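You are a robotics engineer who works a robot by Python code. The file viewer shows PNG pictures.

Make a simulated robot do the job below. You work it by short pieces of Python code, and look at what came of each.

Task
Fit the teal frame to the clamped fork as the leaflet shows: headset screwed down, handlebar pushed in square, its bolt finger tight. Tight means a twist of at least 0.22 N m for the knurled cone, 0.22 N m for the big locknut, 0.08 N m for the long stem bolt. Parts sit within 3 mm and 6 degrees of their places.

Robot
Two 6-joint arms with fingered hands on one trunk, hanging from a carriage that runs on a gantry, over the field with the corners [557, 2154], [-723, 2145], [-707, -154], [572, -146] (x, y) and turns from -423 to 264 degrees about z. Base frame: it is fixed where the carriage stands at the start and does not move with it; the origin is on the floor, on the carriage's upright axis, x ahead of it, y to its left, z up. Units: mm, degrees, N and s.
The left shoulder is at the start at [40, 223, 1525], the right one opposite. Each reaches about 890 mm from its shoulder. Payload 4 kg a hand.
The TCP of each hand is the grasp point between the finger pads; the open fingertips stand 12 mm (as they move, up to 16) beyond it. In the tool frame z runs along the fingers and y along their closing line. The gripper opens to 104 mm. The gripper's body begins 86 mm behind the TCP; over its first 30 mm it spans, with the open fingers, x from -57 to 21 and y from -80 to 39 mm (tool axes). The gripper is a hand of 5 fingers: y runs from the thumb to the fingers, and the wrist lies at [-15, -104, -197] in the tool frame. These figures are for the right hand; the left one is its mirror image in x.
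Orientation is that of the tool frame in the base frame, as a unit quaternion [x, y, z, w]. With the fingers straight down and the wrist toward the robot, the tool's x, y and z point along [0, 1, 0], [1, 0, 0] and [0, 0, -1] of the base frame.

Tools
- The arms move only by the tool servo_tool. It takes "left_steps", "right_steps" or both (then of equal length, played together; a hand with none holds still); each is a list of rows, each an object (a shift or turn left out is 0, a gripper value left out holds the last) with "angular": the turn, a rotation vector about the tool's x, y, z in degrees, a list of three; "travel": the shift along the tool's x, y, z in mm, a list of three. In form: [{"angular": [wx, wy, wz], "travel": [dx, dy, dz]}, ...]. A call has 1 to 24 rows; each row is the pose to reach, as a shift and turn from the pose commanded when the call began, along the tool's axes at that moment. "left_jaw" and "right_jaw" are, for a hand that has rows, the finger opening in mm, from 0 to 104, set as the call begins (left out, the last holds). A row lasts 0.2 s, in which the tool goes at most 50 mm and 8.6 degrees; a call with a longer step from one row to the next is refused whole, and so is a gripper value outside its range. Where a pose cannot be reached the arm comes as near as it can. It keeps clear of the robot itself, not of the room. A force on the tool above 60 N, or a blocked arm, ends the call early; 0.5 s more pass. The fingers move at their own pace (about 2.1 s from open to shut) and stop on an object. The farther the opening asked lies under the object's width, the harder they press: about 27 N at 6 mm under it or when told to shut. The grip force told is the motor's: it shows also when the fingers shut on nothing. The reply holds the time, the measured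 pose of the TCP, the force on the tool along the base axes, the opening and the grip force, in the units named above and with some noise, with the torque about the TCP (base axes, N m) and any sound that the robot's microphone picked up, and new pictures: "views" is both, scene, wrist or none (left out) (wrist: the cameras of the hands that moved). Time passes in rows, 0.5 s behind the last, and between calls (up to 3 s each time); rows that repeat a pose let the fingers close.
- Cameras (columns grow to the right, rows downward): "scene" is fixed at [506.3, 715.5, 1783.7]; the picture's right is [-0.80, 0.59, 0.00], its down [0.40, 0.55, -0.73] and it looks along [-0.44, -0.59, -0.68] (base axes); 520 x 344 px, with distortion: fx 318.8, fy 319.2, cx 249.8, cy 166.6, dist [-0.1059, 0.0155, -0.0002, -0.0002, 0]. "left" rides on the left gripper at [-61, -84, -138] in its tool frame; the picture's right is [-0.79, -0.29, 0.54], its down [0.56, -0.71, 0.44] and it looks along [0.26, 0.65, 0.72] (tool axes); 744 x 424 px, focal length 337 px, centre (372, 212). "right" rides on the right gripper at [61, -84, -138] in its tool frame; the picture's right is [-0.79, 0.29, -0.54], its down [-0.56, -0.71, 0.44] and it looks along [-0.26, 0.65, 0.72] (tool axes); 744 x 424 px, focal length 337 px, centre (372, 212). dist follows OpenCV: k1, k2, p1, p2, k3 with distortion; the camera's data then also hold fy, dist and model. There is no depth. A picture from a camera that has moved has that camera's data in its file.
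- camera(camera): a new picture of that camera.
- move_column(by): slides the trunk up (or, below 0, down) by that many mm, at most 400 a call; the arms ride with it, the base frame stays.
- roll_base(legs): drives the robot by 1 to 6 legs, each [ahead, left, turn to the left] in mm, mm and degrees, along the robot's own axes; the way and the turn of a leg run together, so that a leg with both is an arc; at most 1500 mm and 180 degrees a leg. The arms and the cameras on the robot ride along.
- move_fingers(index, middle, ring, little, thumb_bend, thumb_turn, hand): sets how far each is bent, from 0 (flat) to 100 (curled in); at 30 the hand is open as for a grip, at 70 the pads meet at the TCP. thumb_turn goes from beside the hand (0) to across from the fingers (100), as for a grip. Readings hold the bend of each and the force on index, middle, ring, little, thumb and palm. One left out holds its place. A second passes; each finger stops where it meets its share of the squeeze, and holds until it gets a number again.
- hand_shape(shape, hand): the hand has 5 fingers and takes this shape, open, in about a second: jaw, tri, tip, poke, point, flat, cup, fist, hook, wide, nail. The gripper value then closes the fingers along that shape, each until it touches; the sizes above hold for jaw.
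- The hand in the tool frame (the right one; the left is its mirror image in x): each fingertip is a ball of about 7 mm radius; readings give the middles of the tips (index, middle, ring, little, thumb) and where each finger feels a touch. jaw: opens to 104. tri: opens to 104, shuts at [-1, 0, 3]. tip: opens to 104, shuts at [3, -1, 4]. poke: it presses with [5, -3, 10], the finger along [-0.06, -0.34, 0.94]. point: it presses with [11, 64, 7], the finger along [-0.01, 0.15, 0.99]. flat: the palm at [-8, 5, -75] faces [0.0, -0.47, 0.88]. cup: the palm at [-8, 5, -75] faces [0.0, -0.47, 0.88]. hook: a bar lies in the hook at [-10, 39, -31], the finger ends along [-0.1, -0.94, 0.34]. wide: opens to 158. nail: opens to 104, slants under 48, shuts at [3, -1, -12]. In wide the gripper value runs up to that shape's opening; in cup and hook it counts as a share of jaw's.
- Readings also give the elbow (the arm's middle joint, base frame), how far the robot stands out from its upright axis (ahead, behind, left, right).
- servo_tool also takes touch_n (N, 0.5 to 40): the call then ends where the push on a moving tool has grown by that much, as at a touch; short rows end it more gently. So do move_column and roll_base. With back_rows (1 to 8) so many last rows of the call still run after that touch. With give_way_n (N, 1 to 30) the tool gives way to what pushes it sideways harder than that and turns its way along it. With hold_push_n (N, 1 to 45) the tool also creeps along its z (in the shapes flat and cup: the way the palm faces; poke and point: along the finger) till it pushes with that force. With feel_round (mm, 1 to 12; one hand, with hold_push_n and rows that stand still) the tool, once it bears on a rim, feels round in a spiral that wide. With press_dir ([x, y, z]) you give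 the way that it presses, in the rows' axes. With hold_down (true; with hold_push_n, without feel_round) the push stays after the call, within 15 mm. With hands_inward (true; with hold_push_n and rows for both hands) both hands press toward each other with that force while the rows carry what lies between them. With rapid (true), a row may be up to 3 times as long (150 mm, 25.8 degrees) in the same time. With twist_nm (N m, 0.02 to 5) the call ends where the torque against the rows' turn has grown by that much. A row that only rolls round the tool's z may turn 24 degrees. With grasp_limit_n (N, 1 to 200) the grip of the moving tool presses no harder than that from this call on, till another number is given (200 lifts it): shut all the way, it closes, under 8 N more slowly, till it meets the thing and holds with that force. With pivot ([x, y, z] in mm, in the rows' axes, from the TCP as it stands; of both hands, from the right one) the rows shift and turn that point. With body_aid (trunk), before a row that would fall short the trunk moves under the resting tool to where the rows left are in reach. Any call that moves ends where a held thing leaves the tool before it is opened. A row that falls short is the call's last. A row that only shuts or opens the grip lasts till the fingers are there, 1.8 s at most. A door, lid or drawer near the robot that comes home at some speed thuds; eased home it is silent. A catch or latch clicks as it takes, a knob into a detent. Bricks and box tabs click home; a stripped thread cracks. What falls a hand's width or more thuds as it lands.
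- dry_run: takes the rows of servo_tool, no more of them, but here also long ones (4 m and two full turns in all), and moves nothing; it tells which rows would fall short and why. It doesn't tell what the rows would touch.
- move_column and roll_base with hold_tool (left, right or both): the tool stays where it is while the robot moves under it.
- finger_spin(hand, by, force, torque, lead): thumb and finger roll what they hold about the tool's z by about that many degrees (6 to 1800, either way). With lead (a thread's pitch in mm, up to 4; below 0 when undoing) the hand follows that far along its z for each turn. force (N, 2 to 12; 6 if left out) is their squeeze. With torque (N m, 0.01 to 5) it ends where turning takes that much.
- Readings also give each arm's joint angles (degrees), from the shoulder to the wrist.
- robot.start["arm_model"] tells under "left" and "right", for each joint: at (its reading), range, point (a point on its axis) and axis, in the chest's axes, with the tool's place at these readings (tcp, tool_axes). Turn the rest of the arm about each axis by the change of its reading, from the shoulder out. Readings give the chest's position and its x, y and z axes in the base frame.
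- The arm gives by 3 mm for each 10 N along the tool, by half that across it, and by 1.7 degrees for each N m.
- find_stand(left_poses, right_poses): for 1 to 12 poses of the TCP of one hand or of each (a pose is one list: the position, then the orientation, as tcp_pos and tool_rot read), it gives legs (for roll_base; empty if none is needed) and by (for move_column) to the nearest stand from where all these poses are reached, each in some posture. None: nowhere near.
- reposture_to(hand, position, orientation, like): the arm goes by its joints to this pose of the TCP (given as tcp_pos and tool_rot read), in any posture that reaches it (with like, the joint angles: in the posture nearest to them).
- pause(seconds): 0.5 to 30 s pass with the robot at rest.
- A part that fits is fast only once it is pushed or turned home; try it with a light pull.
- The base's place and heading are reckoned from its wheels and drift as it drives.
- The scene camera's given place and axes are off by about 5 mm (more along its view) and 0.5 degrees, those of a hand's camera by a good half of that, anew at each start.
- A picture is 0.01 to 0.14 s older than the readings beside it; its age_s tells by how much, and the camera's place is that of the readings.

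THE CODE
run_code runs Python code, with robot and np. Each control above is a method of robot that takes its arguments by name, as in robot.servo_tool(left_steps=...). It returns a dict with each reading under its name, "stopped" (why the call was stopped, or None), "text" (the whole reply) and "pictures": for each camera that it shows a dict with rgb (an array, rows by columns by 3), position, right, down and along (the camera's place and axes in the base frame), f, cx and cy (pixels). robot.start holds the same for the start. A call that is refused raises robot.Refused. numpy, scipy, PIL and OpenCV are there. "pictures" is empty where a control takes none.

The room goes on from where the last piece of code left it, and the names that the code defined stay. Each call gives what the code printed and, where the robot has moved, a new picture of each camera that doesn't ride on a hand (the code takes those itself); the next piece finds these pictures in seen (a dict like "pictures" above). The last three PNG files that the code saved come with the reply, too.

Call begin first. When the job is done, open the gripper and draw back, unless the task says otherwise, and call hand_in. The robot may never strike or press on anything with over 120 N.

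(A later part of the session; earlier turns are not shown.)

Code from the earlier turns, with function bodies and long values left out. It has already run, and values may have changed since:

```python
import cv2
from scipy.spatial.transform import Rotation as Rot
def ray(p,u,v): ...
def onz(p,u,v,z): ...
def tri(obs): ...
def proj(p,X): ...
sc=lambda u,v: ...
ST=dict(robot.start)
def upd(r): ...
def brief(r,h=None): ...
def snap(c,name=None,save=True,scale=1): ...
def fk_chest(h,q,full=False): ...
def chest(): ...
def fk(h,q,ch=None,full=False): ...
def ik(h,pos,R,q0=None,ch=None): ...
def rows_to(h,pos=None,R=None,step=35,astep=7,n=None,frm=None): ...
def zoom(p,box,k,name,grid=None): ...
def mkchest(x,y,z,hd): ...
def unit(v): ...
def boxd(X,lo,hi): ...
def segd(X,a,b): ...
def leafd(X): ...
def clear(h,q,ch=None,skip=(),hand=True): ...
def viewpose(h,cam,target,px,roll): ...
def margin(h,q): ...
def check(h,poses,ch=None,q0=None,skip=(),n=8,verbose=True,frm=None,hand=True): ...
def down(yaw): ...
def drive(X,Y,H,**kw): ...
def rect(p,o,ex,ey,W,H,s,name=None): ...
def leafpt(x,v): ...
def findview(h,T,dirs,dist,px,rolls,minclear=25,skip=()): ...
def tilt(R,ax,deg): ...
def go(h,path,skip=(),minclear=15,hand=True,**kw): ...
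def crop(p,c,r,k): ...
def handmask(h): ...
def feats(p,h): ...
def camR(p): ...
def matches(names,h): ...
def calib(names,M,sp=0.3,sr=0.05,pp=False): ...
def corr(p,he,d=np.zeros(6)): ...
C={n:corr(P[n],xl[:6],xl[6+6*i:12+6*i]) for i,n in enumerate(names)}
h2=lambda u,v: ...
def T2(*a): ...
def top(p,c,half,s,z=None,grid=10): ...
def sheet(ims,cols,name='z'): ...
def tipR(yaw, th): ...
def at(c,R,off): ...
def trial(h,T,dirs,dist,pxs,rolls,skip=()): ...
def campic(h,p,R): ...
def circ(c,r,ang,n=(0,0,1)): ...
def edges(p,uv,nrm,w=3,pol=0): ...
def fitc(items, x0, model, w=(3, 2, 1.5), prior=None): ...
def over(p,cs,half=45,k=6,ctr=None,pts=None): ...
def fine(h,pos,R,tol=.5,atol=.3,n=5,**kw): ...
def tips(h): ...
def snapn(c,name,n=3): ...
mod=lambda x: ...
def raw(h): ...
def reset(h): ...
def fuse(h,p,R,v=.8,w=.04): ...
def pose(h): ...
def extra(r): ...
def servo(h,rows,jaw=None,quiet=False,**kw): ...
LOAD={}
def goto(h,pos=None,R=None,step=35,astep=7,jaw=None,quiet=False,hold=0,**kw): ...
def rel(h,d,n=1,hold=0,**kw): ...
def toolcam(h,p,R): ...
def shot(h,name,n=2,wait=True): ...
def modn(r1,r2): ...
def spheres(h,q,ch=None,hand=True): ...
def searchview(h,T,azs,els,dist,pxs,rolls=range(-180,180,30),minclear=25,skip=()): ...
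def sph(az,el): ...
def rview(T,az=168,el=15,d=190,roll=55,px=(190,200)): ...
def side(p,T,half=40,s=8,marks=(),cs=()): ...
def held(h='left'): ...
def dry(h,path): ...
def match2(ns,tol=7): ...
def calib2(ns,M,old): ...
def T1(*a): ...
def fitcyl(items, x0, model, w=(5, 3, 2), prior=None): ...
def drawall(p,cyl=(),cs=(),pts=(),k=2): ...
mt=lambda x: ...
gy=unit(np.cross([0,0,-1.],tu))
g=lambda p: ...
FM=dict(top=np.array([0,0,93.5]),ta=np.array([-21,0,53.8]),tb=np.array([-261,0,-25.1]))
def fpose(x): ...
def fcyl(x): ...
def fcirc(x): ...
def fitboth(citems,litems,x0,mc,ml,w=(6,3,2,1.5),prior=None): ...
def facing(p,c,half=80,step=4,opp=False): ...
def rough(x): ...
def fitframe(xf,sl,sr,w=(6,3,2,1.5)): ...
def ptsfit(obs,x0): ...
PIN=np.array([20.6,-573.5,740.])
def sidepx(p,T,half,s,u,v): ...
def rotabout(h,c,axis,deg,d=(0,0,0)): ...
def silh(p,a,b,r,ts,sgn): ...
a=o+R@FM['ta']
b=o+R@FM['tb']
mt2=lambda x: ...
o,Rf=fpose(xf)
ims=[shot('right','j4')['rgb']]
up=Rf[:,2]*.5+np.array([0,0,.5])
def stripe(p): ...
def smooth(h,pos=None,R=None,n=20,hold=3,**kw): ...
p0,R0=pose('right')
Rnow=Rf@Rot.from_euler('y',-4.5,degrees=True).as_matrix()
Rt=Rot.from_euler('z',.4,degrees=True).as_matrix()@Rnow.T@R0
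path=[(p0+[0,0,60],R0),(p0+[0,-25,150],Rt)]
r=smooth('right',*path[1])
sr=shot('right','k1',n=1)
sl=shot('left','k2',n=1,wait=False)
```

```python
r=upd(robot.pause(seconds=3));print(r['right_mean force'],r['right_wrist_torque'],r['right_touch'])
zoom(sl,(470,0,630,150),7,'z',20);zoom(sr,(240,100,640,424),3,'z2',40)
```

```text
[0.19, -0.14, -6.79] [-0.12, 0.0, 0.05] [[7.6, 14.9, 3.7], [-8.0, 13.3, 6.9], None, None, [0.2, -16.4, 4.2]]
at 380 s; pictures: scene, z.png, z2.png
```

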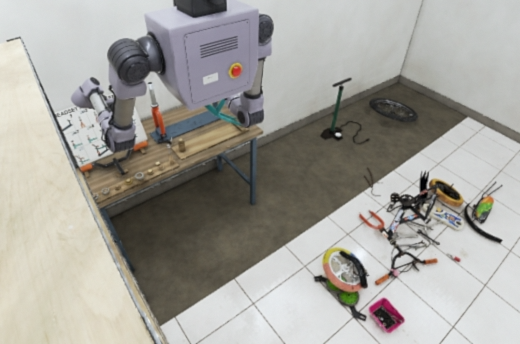

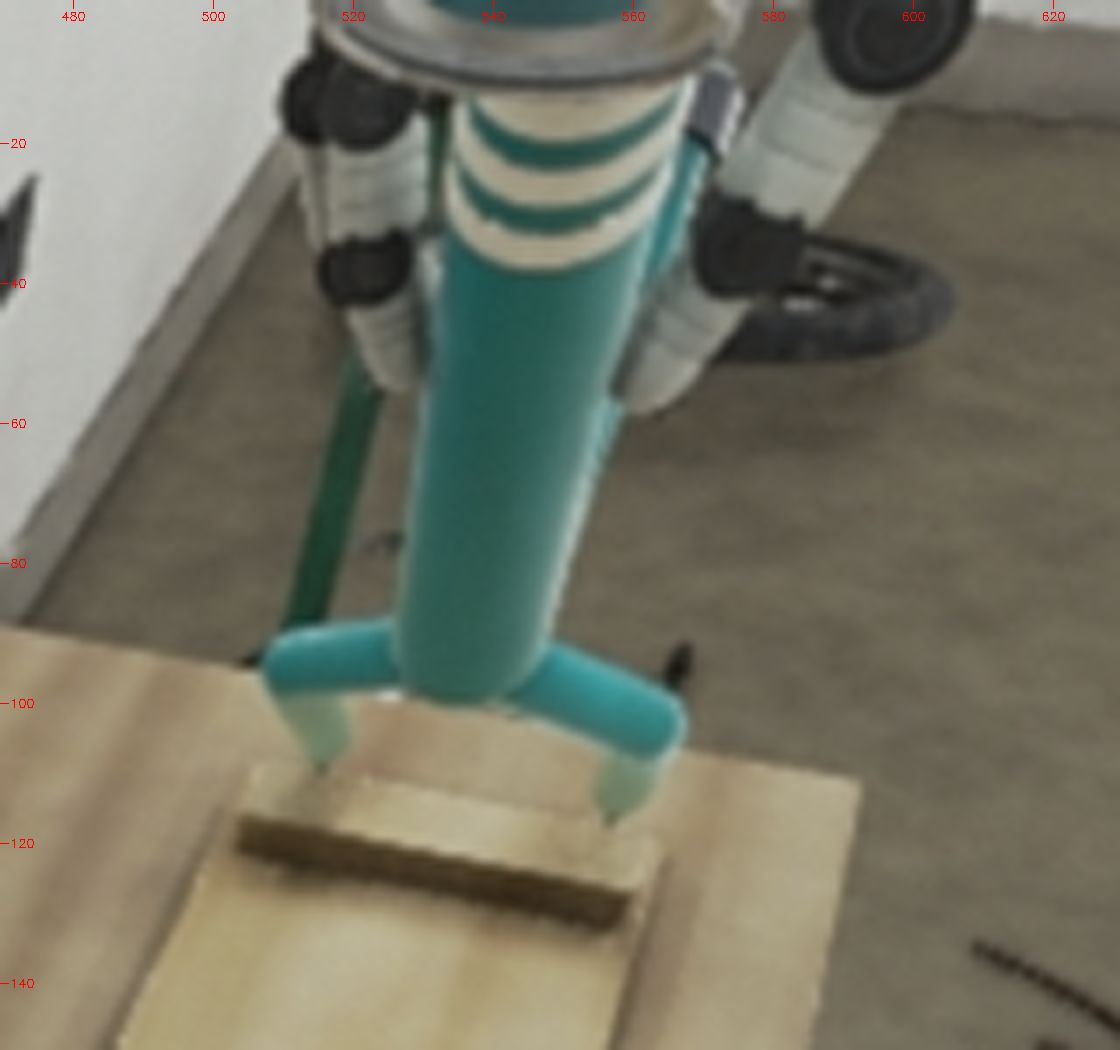

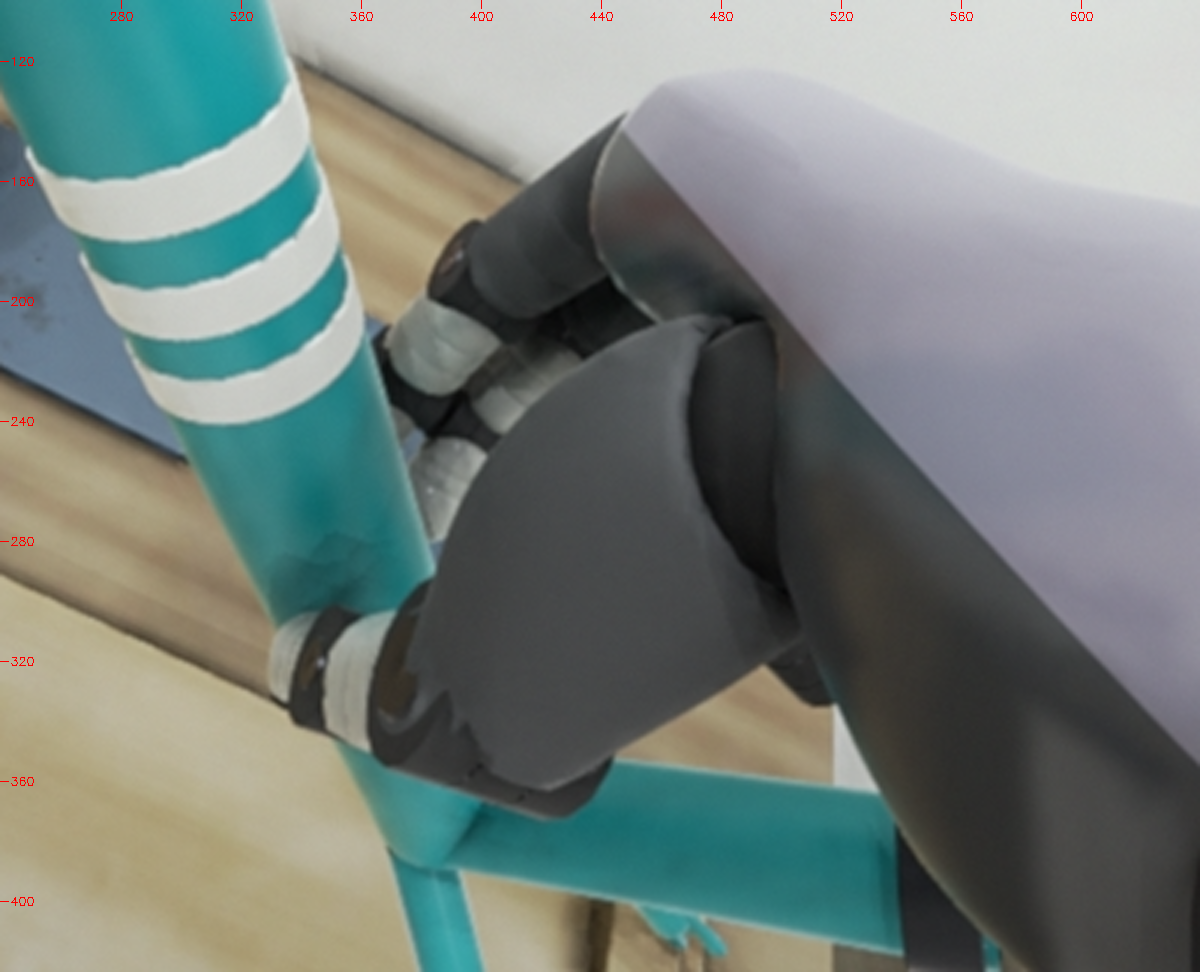

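```python
p0,R0=pose('right')
for z in (870,830,795,770):
    r=smooth('right',[-150.3,-575,z],R0,n=14,quiet=True)
    print(z,r['right_mean force'],r['right_wrist_torque'],r['right_finger forces'],r.get('right_touch'))
    if np.linalg.norm(r['right_mean force'][:2])>4: break
go('left',[([215,-590,900],tilt(down(-140),'y',-28))],step=20,astep=4)
sr=shot('right','h13');sl=shot('left','h14',wait=False)
a=side(sl,PIN+[0,0,40],70,5,marks=[PIN]);b=side(sr,PIN+[0,0,20],50,7,marks=[PIN])
sheet([a,b],2)
```

```text
870 [-0.23, 0.11, -7.11] [-0.04, 0.07, -0.01] [14.6, 10.0, 0.0, 0.0, 22.3, 0.1] [[7.2, 14.5, 3.6], [-7.7, 12.8, 7.0], None, None, [-0.3, -15.3, 3.5]]
t 386.0 stopped: stopped in row 10 (right hand): the held thing left the tool; the commanded pose is now the measured one
  right [-150.3, -578.4, 845.1] [0.995, 0.003, 0.1, -0.003] F [-0.1, 0.9, 0.0] T [0.01, -0.01, -0.01] gap 2.0 gf 0.1 ff [0.0, 0.0, 0.1, 0.0, 0.0, 0.0] J [-6.8, -2.8, 0.0, 101.1, 8.4, -57.6, 0.6]
   est [-150.3 -578.4  845.1]
   >> ['heard: thud', 'stopped in row 10 (right hand): the held thing left the tool; the commanded pose is now the measured one']
Traceback (most recent call last):
  File "code92", line 5, in <module>
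    print(z,r['right_mean force'],r['right_wrist_torque'],r['right_finger forces'],r.get('right_touch'))
            ~^^^^^^^^^^^^^^^^^^^^
KeyError: 'right_mean force'
at 386 s; pictures: scene
```

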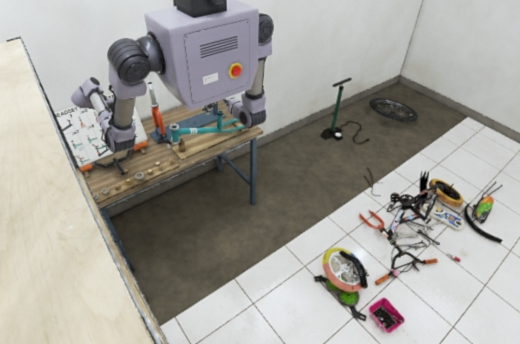

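```python
LOAD['right']=0
sr=shot('right','m1');sl=shot('left','m2',wait=False)
go('right',[([-210,-530,900],down(-72))],step=20,astep=4,skip=('frame',));shot('right','m3')
go('right',[([-330,-560,900],down(-88))],step=20,astep=4,skip=('frame',));shot('right','m4')
sheet([C[n]['rgb'] for n in('m1','m2','m3','m4')],2)
```

```text
check right err 0.0 margin 25 dq 9 clear (142, 'rest', 'f3') q [-14.   9.   0. 118.  18. -68. -14.]
t 388.2 stopped: None
  right [-212.9, -530.4, 902.4] [0.988, 0.156, -0.001, 0.001] F [-0.3, 0.1, 1.0] T [0.01, 0.01, -0.03] gap 0.0 gf 26.9 ff [0.1, 0.0, 0.0, 0.0, 0.1, 0.0] J [-14.0, 9.6, 0.0, 118.3, 17.9, -67.9, -13.7]
check right err 0.0 margin 28 dq 8 clear (129, 'rest', 'f0') q [-13.  28.   0. 109.  22. -57.   8.]
t 390.6 stopped: None
  right [-329.7, -559.7, 897.4] [1.0, 0.018, 0.004, 0.001] F [-0.4, 0.4, -0.5] T [0.0, -0.03, 0.01] gap 0.0 gf 26.8 ff [0.0, 0.0, 0.0, 0.0, 0.1, 0.0] J [-12.5, 27.9, 0.0, 108.4, 22.7, -57.1, 8.0]
at 391 s; pictures: scene, z.png
```

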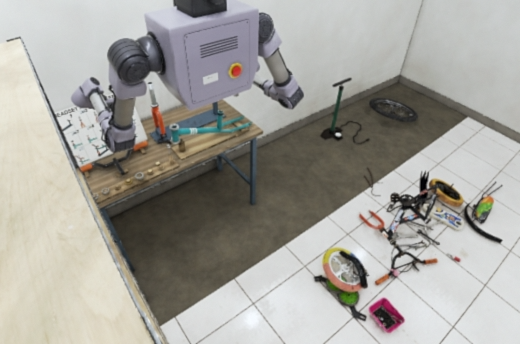

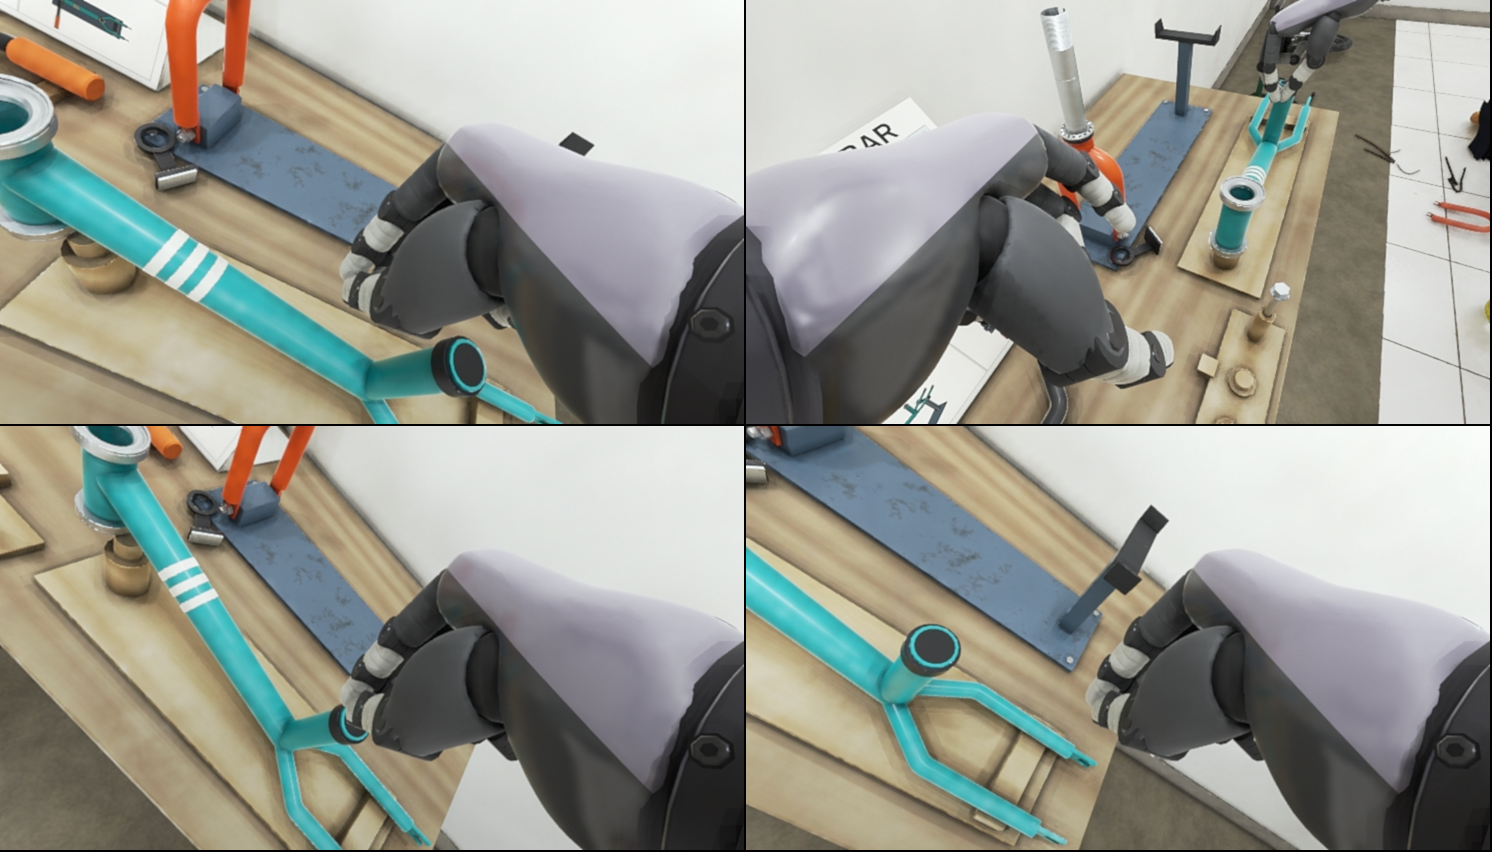

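```python
xf,e=ptsfit([(C['m1'],[-277.9,.8,87.8],(466,366)),(C['m4'],[-277.9,.8,87.8],(187,221)),(C['m4'],[-318,40.5,-31],(171,334)),(C['m4'],[-318,-40.5,-31],(235,262)),(C['m1'],[-101,0,27.5],(188,265)),(C['m3'],[-101,0,27.5],(188,158)),(C['m2'],[0,0,93.5],(496,190))],[40,-574,740,0,-3,0]);print(xf,e)
o,Rf=fpose(xf);a=o+Rf@FM['ta'];b=o+Rf@FM['tb']
items=[]
for n,t0,t1 in (('m1',.1,.9),('m3',.15,.9),('m4',.6,.88)):
    for sg in(1,-1): items.append((C[n],0,np.linspace(t0,t1,30),sg))
mt2=lambda x:[([a[0],x[0],x[1]],[b[0],x[2],x[3]],15.2)]
x,e=fitcyl(items,[a[1],a[2],b[1],b[2]],mt2,w=(6,4,2),prior=[3,3,3,3]);print(a,b,x,e)
TA2,TB2=np.array(mt2(x)[0][0]),np.array(mt2(x)[0][1])
go('right',[([-150,-600,930],tilt(down(-90),'y',18))],step=20,astep=4,skip=('frame',))
go('left',[([190,-600,930],tilt(down(-150),'y',-40))],step=20,astep=4)
ims=[]
r=upd(robot.hand_shape(shape='hook',hand='right'))
for g in (104,60,30,0):
    r=servo('right',[{}]*6,jaw=g,quiet=True);print(g,r['right_fingertips'],r['right_bend'])
    s=shot('left','t',wait=False);p0,R0=pose('right')
    ims.append(side(s,p0+R0@[10,0,-45],80,4,marks=[p0+R0@[10,0,0],p0+R0@[10,0,-45]]))
sheet(ims,2)
```

```text
[  48.89 -575.37  743.96   -1.18   -2.8    -0.09] [ 2.   0.5 -0.2  0.3  1.7  0.6 -5.5 -1.8  0.8 -1.   1.   0.6  0.1  2.4]
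[  25.34 -574.25  795.56] [-210.64 -575.43  707.45] [-570.46  806.15 -572.86  707.4 ] 0.2390591570581654
check right err 0.0 margin 24 dq 7 clear (127, 'rest', 'f0') q [ -3.   1.   0. 112.  16. -71.   7.]
t 393.5 stopped: None
  right [-147.8, -601.8, 929.9] [0.988, -0.002, 0.155, 0.001] F [-0.7, -0.5, 0.5] T [0.02, 0.0, 0.0] gap 0.0 gf 27.2 ff [0.0, 0.0, 0.0, 0.0, 0.0, 0.0] J [-2.5, 0.7, 0.0, 111.5, 15.3, -70.9, 6.8]
check left err 0.0 margin 11 dq 13 clear (123, 'shelf', 'upper') q [  27.    3.    0.   72.   56. -104.  -36.]
t 395.5 stopped: None
  left [192.2, -602.7, 928.5] [0.814, -0.469, -0.295, -0.172] F [0.0, -0.6, 0.5] T [-0.01, 0.01, 0.01] gap 58.2 gf 0.0 ff [0.0, 0.0, 0.0, 0.0, 0.1, 0.0] J [27.0, 3.2, 0.0, 70.9, 55.7, -104.2, -36.6]
104 [[9.0, 32.7, -16.7], [-10.1, 37.7, -10.9], [-28.7, 31.0, -15.2], [-47.9, 21.1, -30.9], [48.7, 48.8, -41.3]] [59.0, 52.0, 58.0, 68.0, 73.0, 14.0]
60 [[8.6, 13.6, -30.2], [-10.6, 14.8, -26.0], [-27.3, 10.8, -31.0], [-44.5, 5.8, -43.0], [48.7, 48.8, -41.3]] [78.0, 76.0, 77.0, 80.0, 34.0, 14.0]
30 [[6.5, 6.9, -42.4], [-10.2, 6.4, -37.9], [-27.2, 4.0, -43.2], [-43.8, 0.6, -53.2], [48.7, 48.8, -41.3]] [87.0, 85.0, 85.0, 88.0, 34.0, 14.0]
0 [[6.7, 2.4, -60.1], [-9.9, 1.7, -58.0], [-27.2, -1.1, -60.0], [-44.0, -2.4, -64.5], [38.5, 52.8, -43.3]] [100.0, 100.0, 98.0, 97.0, 80.0, 14.0]
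at 405 s; pictures: scene, z.png
```

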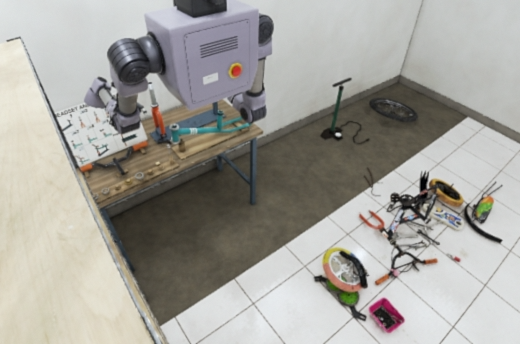

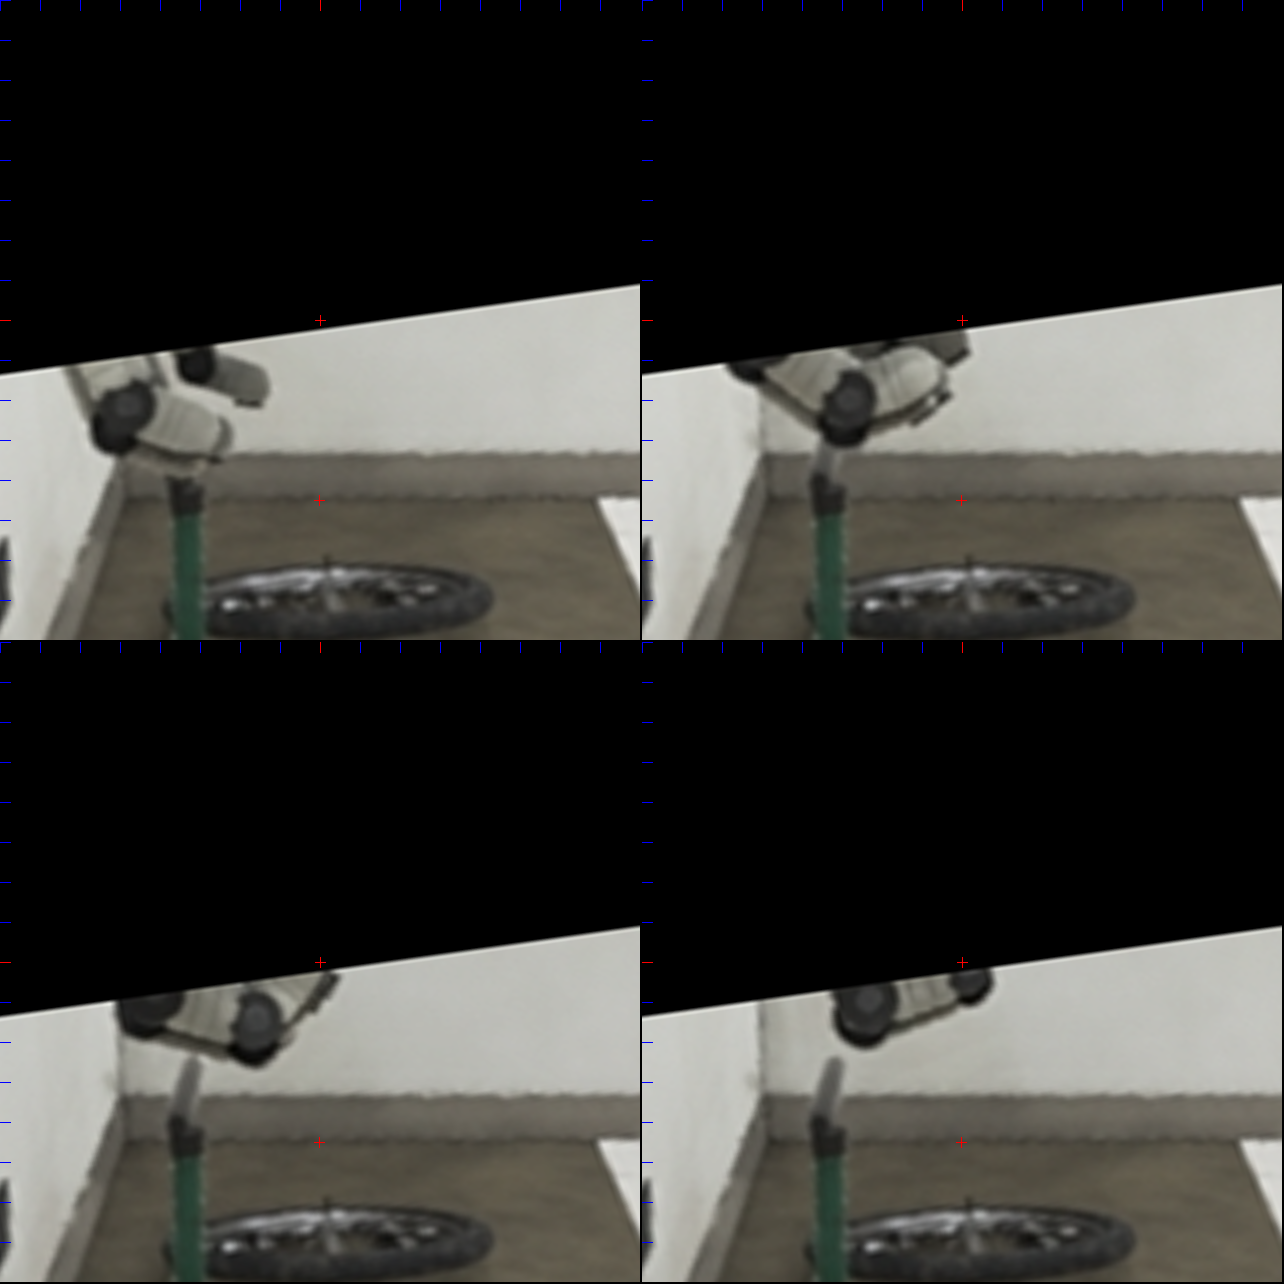

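```python
go('left',[([170,-600,1020],tilt(down(-150),'y',-42))],step=20,astep=4)
ims=[]
def prof():
    s=shot('left','t',wait=False);p0,R0=pose('right')
    return rect(s,p0+R0@[10,90,-130],R0@[0,-1,0],R0@[0,0,1],170,160,2.8).copy()
def gridp(im):
    for y in range(-80,91,20): cv2.line(im,(int((90-y)*2.8),0),(int((90-y)*2.8),447),(0,0,255) if y else (255,0,0),1)
    for z in range(-120,30,20): cv2.line(im,(0,int((z+130)*2.8)),(475,int((z+130)*2.8)),(0,0,255) if z else (255,0,0),1)
    return im
for g in (104,70,45):
    r=servo('right',[{}]*6,jaw=g,quiet=True);print(g,r['right_fingertips'],r['right_bend']);ims.append(gridp(prof()))
r=upd(robot.hand_shape(shape='jaw',hand='right'))
for b,t in ((60,50),(78,50),(86,52)):
    for k in range(2): r=upd(robot.move_fingers(hand='right',index=b,middle=b,ring=b,little=b,thumb_bend=t))
    print(b,r['right_fingertips'],r['right_bend']);ims.append(gridp(prof()))
sheet(ims,3)
```

```text
check left err 0.0 margin 2 dq 9 clear (138, 'fork', 'f0') q [  27.    2.    0.   87.   61. -113.  -20.]
t 406.1 stopped: None
  left [168.4, -600.6, 1022.1] [0.808, -0.468, -0.31, -0.181] F [-0.5, 0.7, -0.1] T [0.01, 0.01, 0.0] gap 58.2 gf 0.0 ff [0.1, 0.0, 0.0, 0.0, 0.0, 0.0] J [27.8, 1.4, 0.0, 86.1, 60.3, -113.5, -20.4]
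104 [[9.1, 32.7, -16.6], [-10.1, 36.8, -10.3], [-29.6, 30.2, -16.5], [-48.1, 21.0, -30.7], [48.7, 48.0, -41.1]] [60.0, 53.0, 58.0, 68.0, 76.0, 14.0]
70 [[8.5, 16.7, -26.3], [-9.5, 19.3, -20.9], [-28.4, 14.0, -26.5], [-44.4, 8.3, -38.4], [49.8, 48.1, -40.9]] [76.0, 73.0, 75.0, 77.0, 75.0, 14.0]
45 [[6.2, 10.5, -36.3], [-10.4, 10.8, -32.1], [-26.8, 7.3, -37.7], [-44.3, 2.4, -47.8], [48.5, 49.0, -41.9]] [82.0, 81.0, 81.0, 84.0, 75.0, 13.0]
60 [[7.1, 19.9, 3.4], [-10.0, 20.5, 3.7], [-28.8, 21.1, -0.1], [-48.1, 20.9, -11.9], [2.6, -33.4, 3.3]] [60.0, 60.0, 60.0, 60.0, 53.0, 98.0]
78 [[5.0, -8.5, -8.7], [-10.2, -6.4, -10.6], [-25.6, -8.9, -15.2], [-41.9, -7.8, -24.2], [2.6, -33.4, 3.3]] [78.0, 78.0, 78.0, 78.0, 57.0, 98.0]
86 [[5.2, -15.8, -29.3], [-10.6, -14.2, -29.9], [-24.6, -16.8, -33.9], [-40.5, -15.7, -40.6], [3.8, -31.9, 2.4]] [86.0, 86.0, 86.0, 86.0, 41.0, 98.0]
at 420 s; pictures: scene, z.png
```

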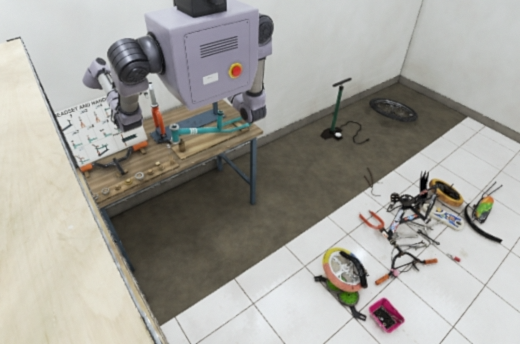

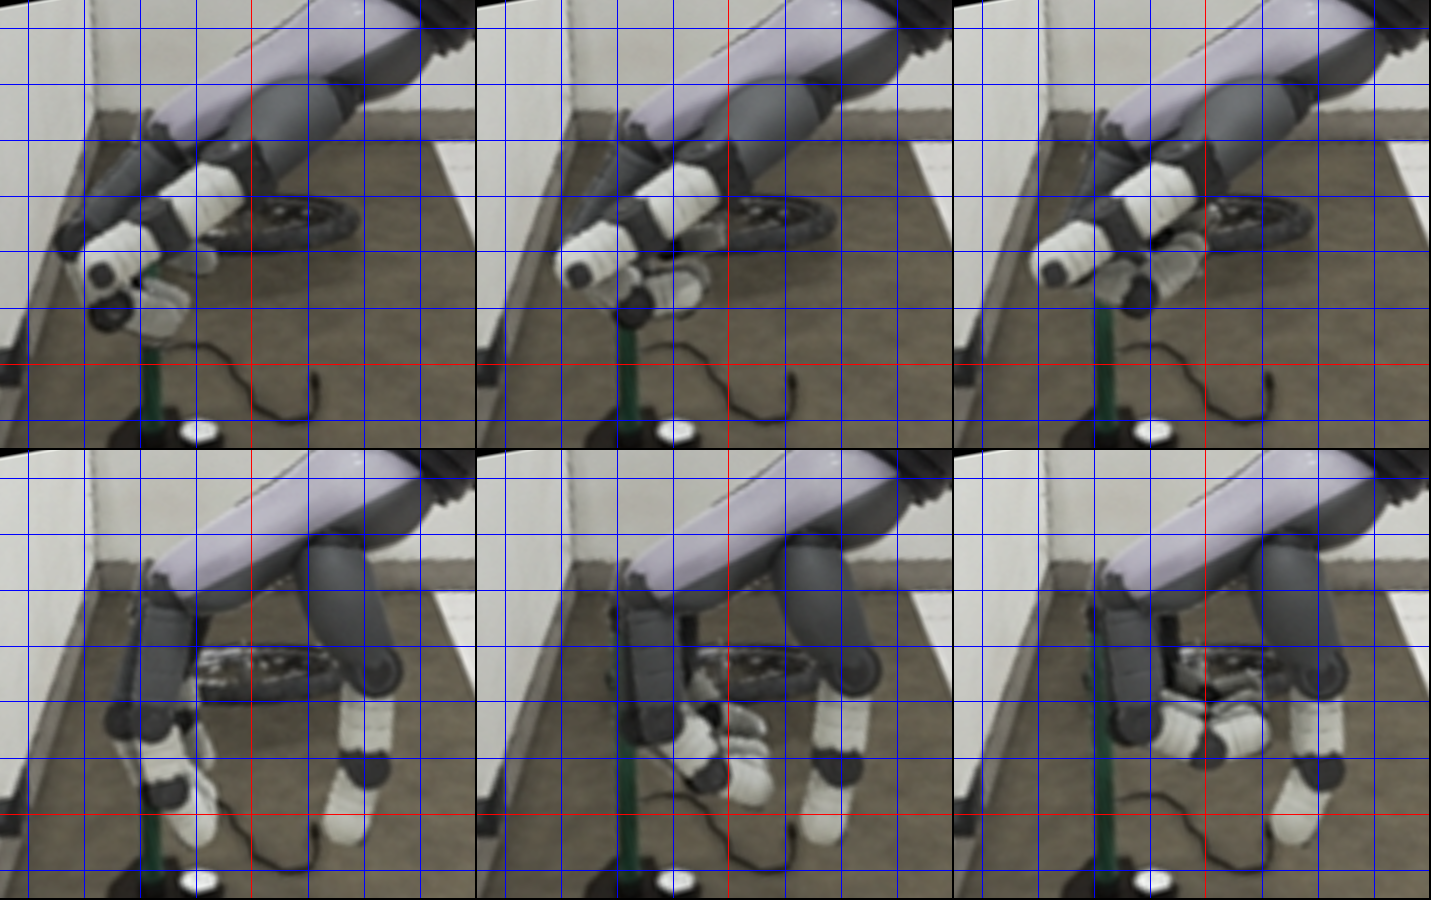

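```python
for k in range(2): r=upd(robot.move_fingers(hand='right',index=48,middle=48,ring=48,little=48,thumb_bend=42))
print(r['right_fingertips'])
TA2,TB2=a+[0,.5,1],b+[0,1,0];tu=unit(TA2-TB2)
gy=unit(np.cross([0,0,-1.],tu));Rg3=np.column_stack([tu,gy,np.cross(tu,gy)])
AXP=TA2+(TB2-TA2)*(168-21)/240
GP3=AXP+Rg3[:,2]*36+Rg3[:,1]*2
print(AXP,GP3,np.degrees(np.arcsin(tu[2])))
path=[(AXP-Rg3[:,2]*130+[25,0,0],Rg3),(AXP-Rg3[:,2]*30+[4,0,0],Rg3),(GP3,Rg3)]
print(dry('right',path))
go('left',[([215,-610,930],tilt(down(-145),'y',-32))],step=20,astep=4)
goto('right',*path[0],step=15,quiet=True)
goto('right',*path[1],step=8,touch_n=2.5,quiet=True)
s=shot('right','n1')
items=[(s,0,np.linspace(.1,.5,30),sg) for sg in(1,-1)]
sheet([drawall(s,[(TA2,TB2,15.2)],fcirc(xf),s['tips'][[0,1,4]])],1)
```

```text
[[9.2, 35.5, 4.0], [-9.7, 35.3, 4.2], [-29.1, 36.1, -0.3], [-50.1, 30.7, -12.5], [2.0, -45.1, 2.5]]
Traceback (most recent call last):
  File "code96", line 4, in <module>
    TA2,TB2=a+[0,.5,1],b+[0,1,0];tu=unit(TA2-TB2)
                       ~^~~~~~~~
TypeError: unsupported operand type(s) for +: 'int' and 'list'
at 422 s; pictures: scene
```

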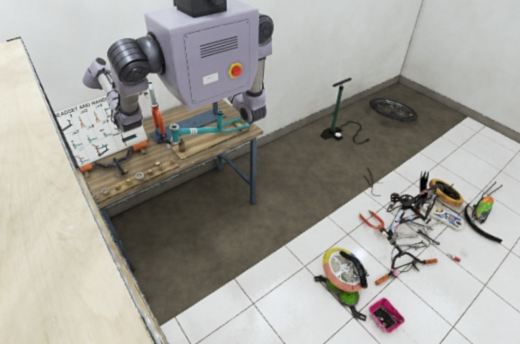

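```python
o,Rf=fpose(xf)
TA2,TB2=o+Rf@FM['ta']+[0,.5,1],o+Rf@FM['tb']+[0,1,0];tu=unit(TA2-TB2)
gy=unit(np.cross([0,0,-1.],tu));Rg3=np.column_stack([tu,gy,np.cross(tu,gy)])
AXP=TA2+(TB2-TA2)*(168-21)/240
GP3=AXP+Rg3[:,2]*36+Rg3[:,1]*2
print(AXP,GP3,np.degrees(np.arcsin(tu[2])))
path=[(AXP-Rg3[:,2]*130+[25,0,0],Rg3),(AXP-Rg3[:,2]*30+[4,0,0],Rg3),(GP3,Rg3)]
print(dry('right',path))
go('left',[([215,-610,930],tilt(down(-145),'y',-32))],step=20,astep=4)
goto('right',*path[0],step=15,quiet=True)
goto('right',*path[1],step=8,touch_n=2.5,quiet=True)
s=shot('right','n1')
sheet([drawall(s,[(TA2,TB2,15.2)],fcirc(xf),s['tips'][[0,1,4]])],1)
```

```text
[-119.2  -574.16  741.98] [-106.47 -576.13  708.3 ] 20.68589054414268
every row is in reach
right fingertips at the last pose, as now bent (base frame): [[-97.0, -612.0, 710.0], [-115.0, -612.0, 703.0], [-134.0, -613.0, 700.0], [-158.0, -608.0, 704.0], [-104.0, -532.0, 708.0]]
check left err 0.0 margin 8 dq 8 clear (137, 'shelf', 'upper') q [  22.    5.    0.   81.   53. -100.  -35.]
t 423.9 stopped: None
  left [216.1, -610.1, 928.1] [0.852, -0.444, -0.246, -0.128] F [-0.5, -0.3, 0.3] T [-0.01, -0.02, -0.01] gap 58.2 gf 0.0 ff [0.0, 0.0, 0.0, 0.1, 0.1, 0.0] J [22.2, 5.4, 0.0, 80.4, 53.5, -99.6, -35.4]
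at 430 s; pictures: scene, z.png
```

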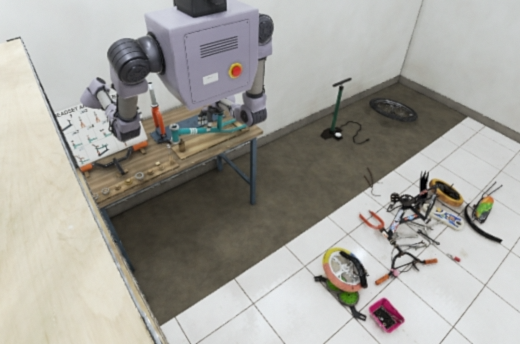

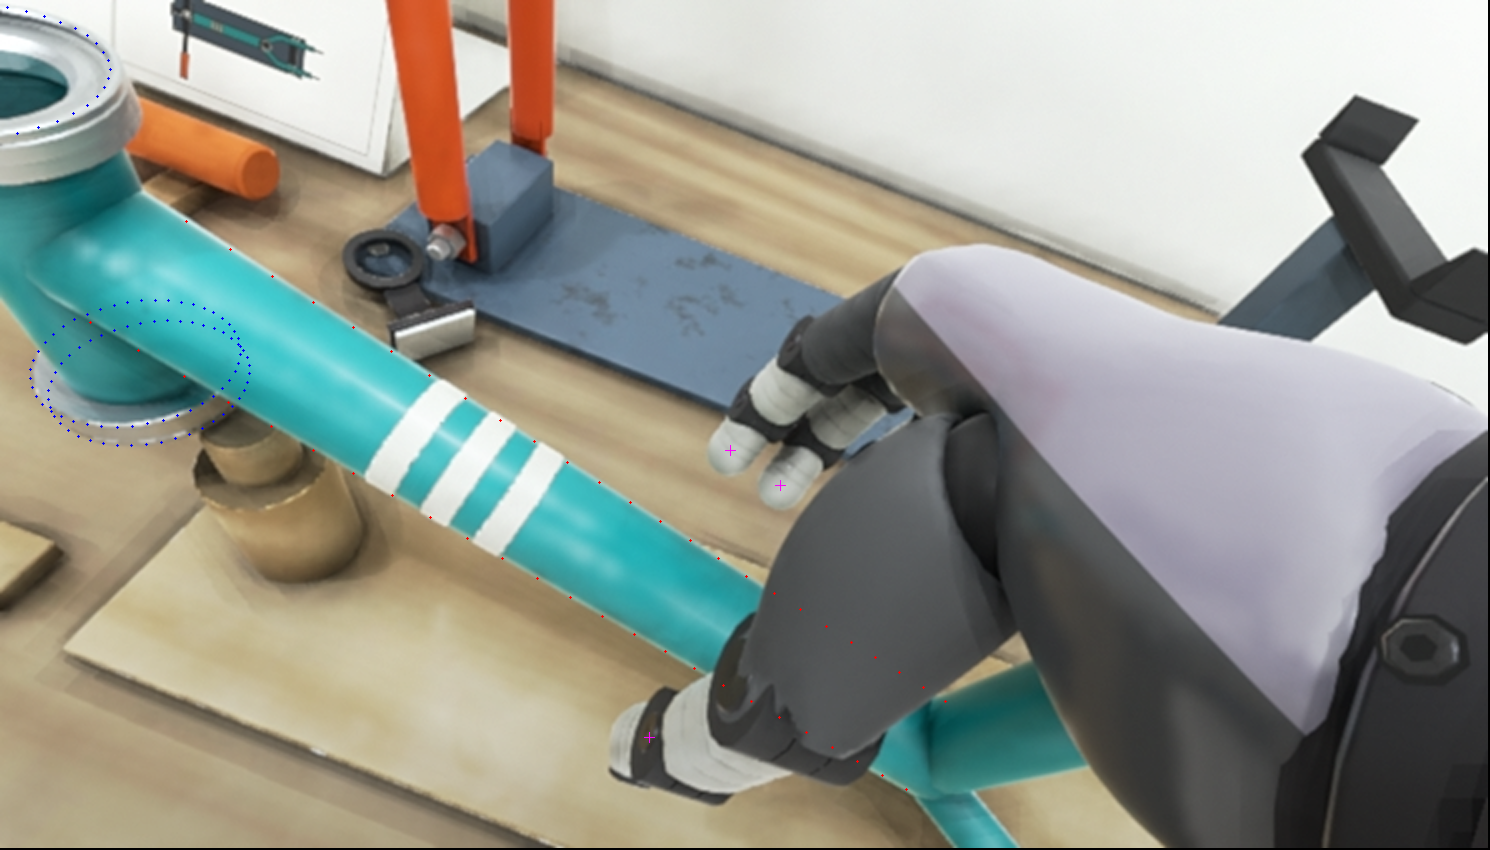

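```python
GP3=AXP+Rg3[:,2]*50+Rg3[:,1]*1
r=goto('right',GP3,Rg3,step=5,touch_n=2)
print(r.get('right_touch'))
if not r['stopped']:
    ims=[shot('right','n2')['rgb']]
    for bb,tb in ((66,50),(78,50)):
        r=upd(robot.move_fingers(hand='right',index=bb,middle=bb,ring=bb,little=bb,thumb_bend=tb));upd(robot.pause(seconds=.5))
        print(bb,ST['right_bend'],ST['right_finger forces'],ST['right_ft_force'],r.get('right_touch'))
    ims.append(shot('right','n3')['rgb']);ims.append(shot('left','n4')['rgb']);ims.append(gridp(prof()))
    sheet(ims,2)
```

```text
t 434.1 stopped: None
  right [-101.7, -576.4, 696.0] [0.983, 0.004, 0.181, -0.001] F [-0.3, -0.8, 0.9] T [-0.03, 0.01, 0.0] gap 65.8 gf 0.0 ff [0.1, 0.1, 0.0, 0.1, 0.0, 0.0] J [1.7, -3.1, 0.0, 64.5, 28.3, -30.9, -13.9]
   est [-101.6  -575.61  695.51]
None
66 [66.0, 66.0, 65.0, 66.0, 57.0, 98.0] [0.0, 0.1, 0.0, 0.0, 0.0, 0.1] [0.4, 0.1, 0.9] None
78 [78.0, 78.0, 78.0, 78.0, 57.0, 98.0] [0.1, 0.1, 0.0, 0.0, 0.0, 0.1] [0.7, -0.5, -0.4] [None, None, None, [-45.4, 6.5, -39.2], None]
at 439 s; pictures: scene, z.png
```

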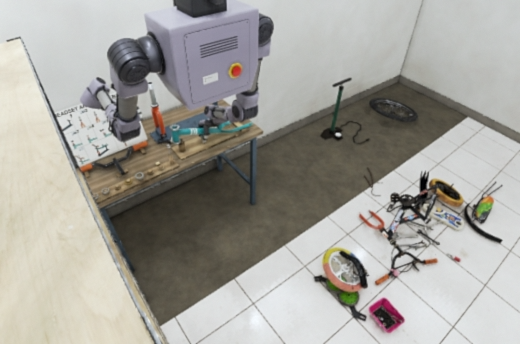

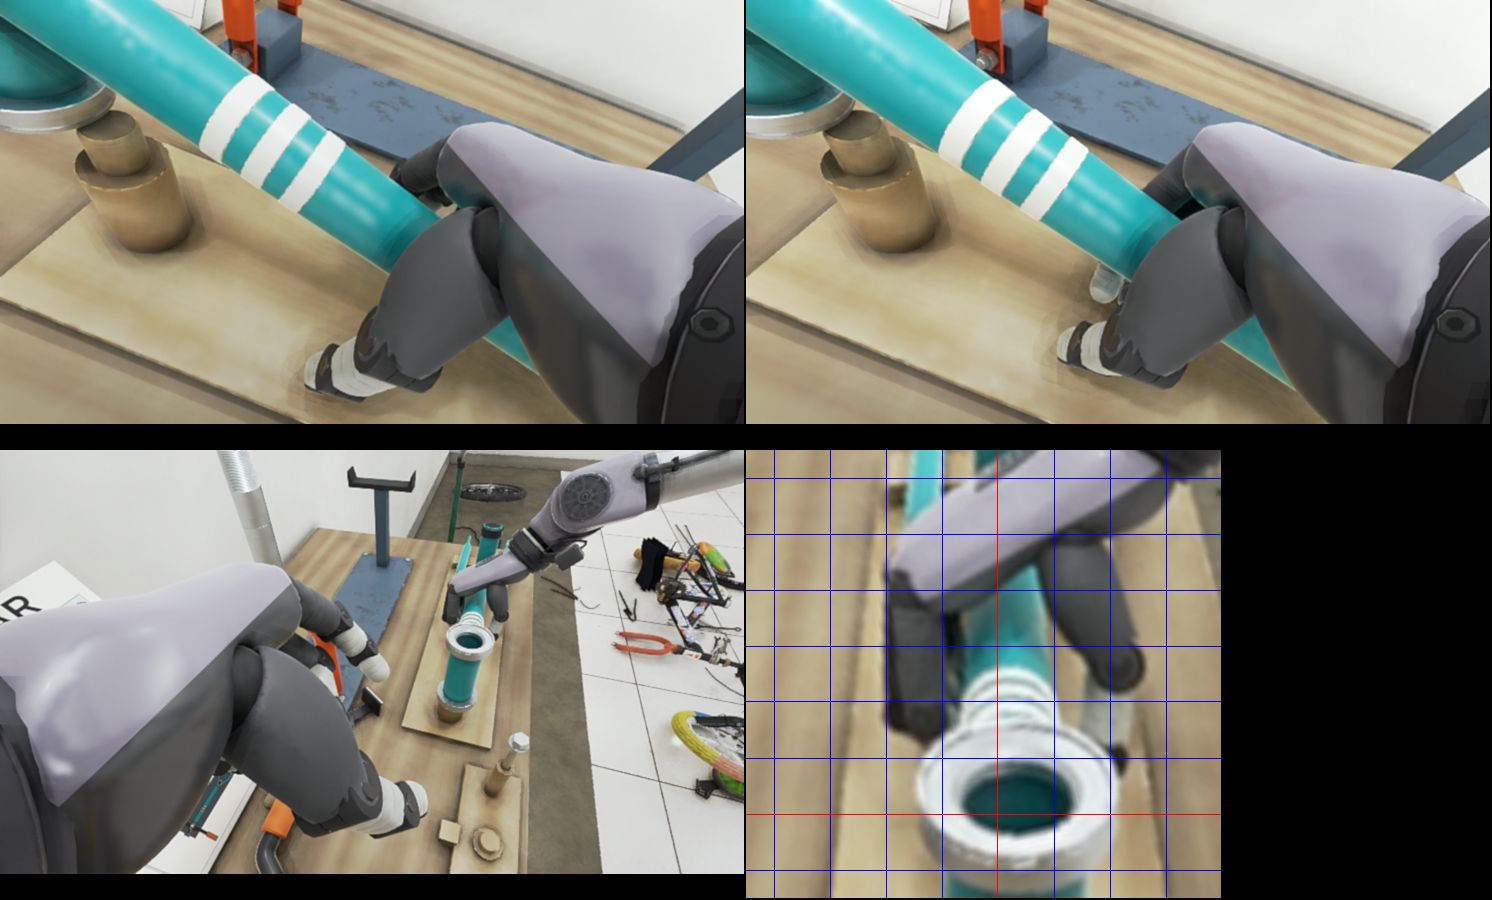

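```python
for bb in (86,100,100):
    r=upd(robot.move_fingers(hand='right',index=bb,middle=bb,ring=bb,little=bb));r2=upd(robot.pause(seconds=.6))
    print(bb,ST['right_bend'],ST['right_finger forces'],r2['right_mean force'],ST['right_wrist_torque'],r2.get('right_touch'))
ims=[shot('right','n5')['rgb'],shot('left','n6')['rgb']]
sheet(ims,2)
```

```text
86 [86.0, 86.0, 87.0, 83.0, 40.0, 98.0] [0.0, 0.1, 4.0, 3.9, 0.0, 0.0] [0.12, -0.23, -7.8] [-0.04, -0.35, 0.07] [None, None, [-25.1, -14.8, -40.9], [-44.3, 1.7, -41.1], None]
100 [95.0, 96.0, 91.0, 89.0, 41.0, 98.0] [7.1, 2.5, 0.0, 4.8, 0.1, 3.0] [0.19, -0.68, -3.15] [-0.13, -0.15, 0.12] [[5.3, -11.6, -53.2], [-11.2, -14.4, -53.6], None, [-45.8, 7.9, -59.2], None]
100 [95.0, 93.0, 94.0, 90.0, 41.0, 98.0] [7.3, 4.3, 7.8, 5.5, 0.1, 12.1] [0.04, 0.05, -1.18] [0.0, -0.41, -0.02] [[5.0, -10.1, -53.3], [-10.7, -7.7, -50.3], [-26.3, -15.4, -54.2], [-47.1, 8.9, -59.6], None]
at 447 s; pictures: scene, z.png
```

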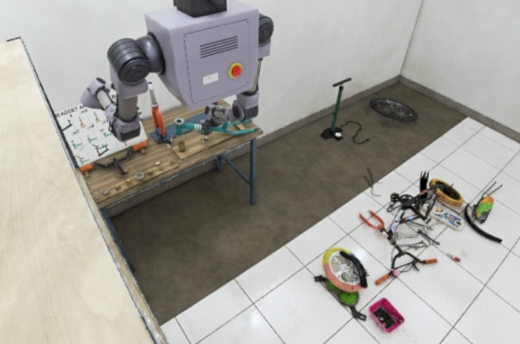

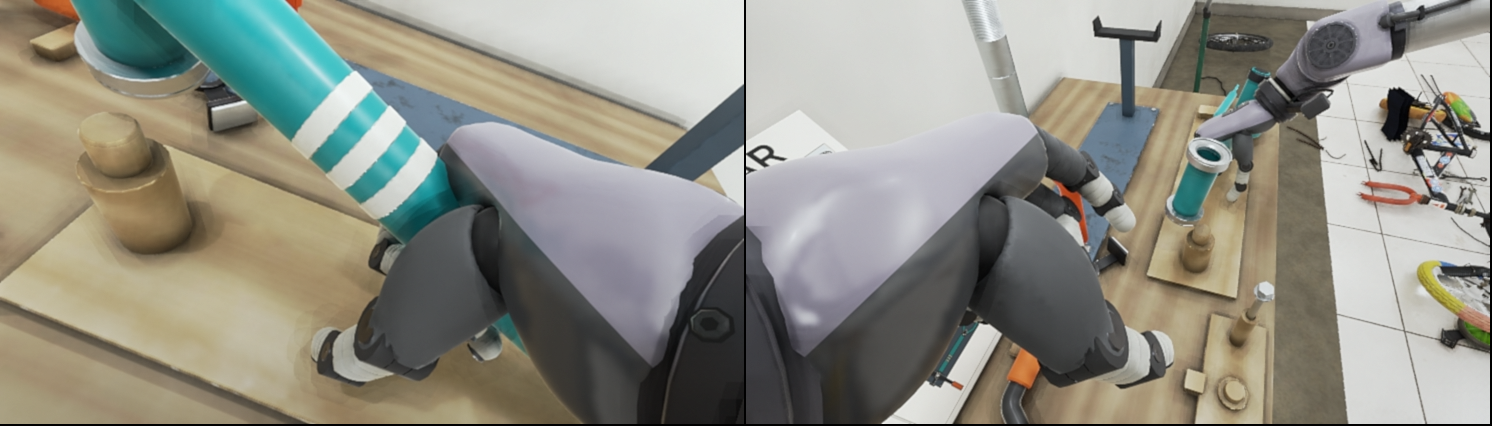

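```python
LOAD['right']=9
for k in range(4):
    r=smooth('right',pose('right')[0]+[0,0,12],n=6,quiet=True)
    print(r['right_mean force'],r['right_wrist_torque'],r['right_finger forces'],r['right_bend'],r.get('right_touch'))
ims=[shot('right','n7')['rgb'],shot('left','n8')['rgb']]
sheet(ims,2)
```

```text
[-0.18, 0.12, -8.48] [-0.09, -0.76, 0.01] [7.3, 4.5, 8.8, 8.7, 0.1, 14.2] [95.0, 93.0, 94.0, 89.0, 41.0, 98.0] [[5.3, -9.8, -53.9], [-11.1, -8.5, -49.6], [-26.2, -16.2, -53.9], [-47.4, 10.1, -58.4], None]
[-0.13, -0.27, -8.33] [-0.1, -0.68, -0.01] [7.3, 4.4, 8.7, 8.7, 0.0, 13.8] [95.0, 93.0, 94.0, 89.0, 41.0, 98.0] [[5.6, -9.4, -53.7], [-11.4, -7.9, -49.9], [-26.3, -16.3, -54.0], [-46.8, 9.5, -59.2], None]
[-0.2, 0.1, -8.62] [-0.05, -0.68, 0.02] [7.4, 4.3, 8.7, 8.9, 0.0, 13.8] [95.0, 93.0, 94.0, 89.0, 41.0, 98.0] [[4.2, -10.2, -53.6], [-11.5, -8.2, -50.1], [-25.2, -16.2, -54.4], [-47.4, 10.0, -57.9], None]
[-0.07, 0.15, -8.32] [-0.06, -0.7, 0.01] [7.4, 4.3, 8.7, 8.9, 0.0, 13.8] [95.0, 93.0, 94.0, 89.0, 41.0, 98.0] [[4.9, -10.0, -54.3], [-11.3, -7.7, -50.6], [-25.6, -16.4, -54.9], [-46.8, 9.9, -59.0], None]
at 456 s; pictures: scene, z.png
```

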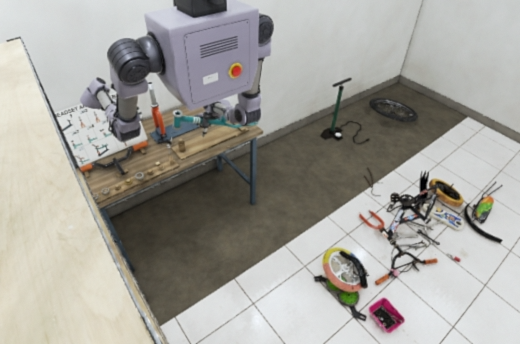

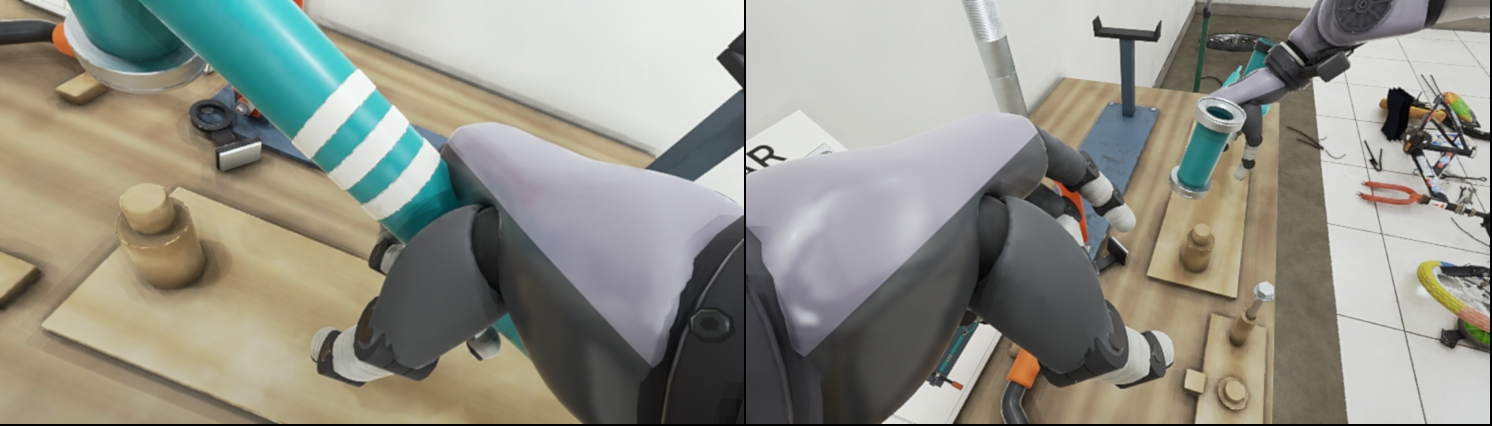

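```python
r=smooth('right',pose('right')[0]+[0,0,70],n=14)
sr=shot('right','o1');sl=shot('left','o2',wait=False)
zoom(sl,(400,0,620,200),5,'z',20);zoom(sr,(0,0,560,380),2,'z2',40)
```

```text
t 459.5 stopped: None
  right [-101.6, -575.3, 814.2] [0.984, 0.002, 0.179, -0.002] F [-0.5, 0.8, -8.6] T [-0.05, -0.72, 0.0] gap 42.9 gf 22.1 ff [7.4, 4.2, 9.0, 9.2, 0.0, 13.7] J [-6.5, -5.4, 0.0, 94.8, 15.9, -51.6, -1.2]
   est [-101.07 -575.46  813.22]
at 460 s; pictures: scene, z.png, z2.png
```

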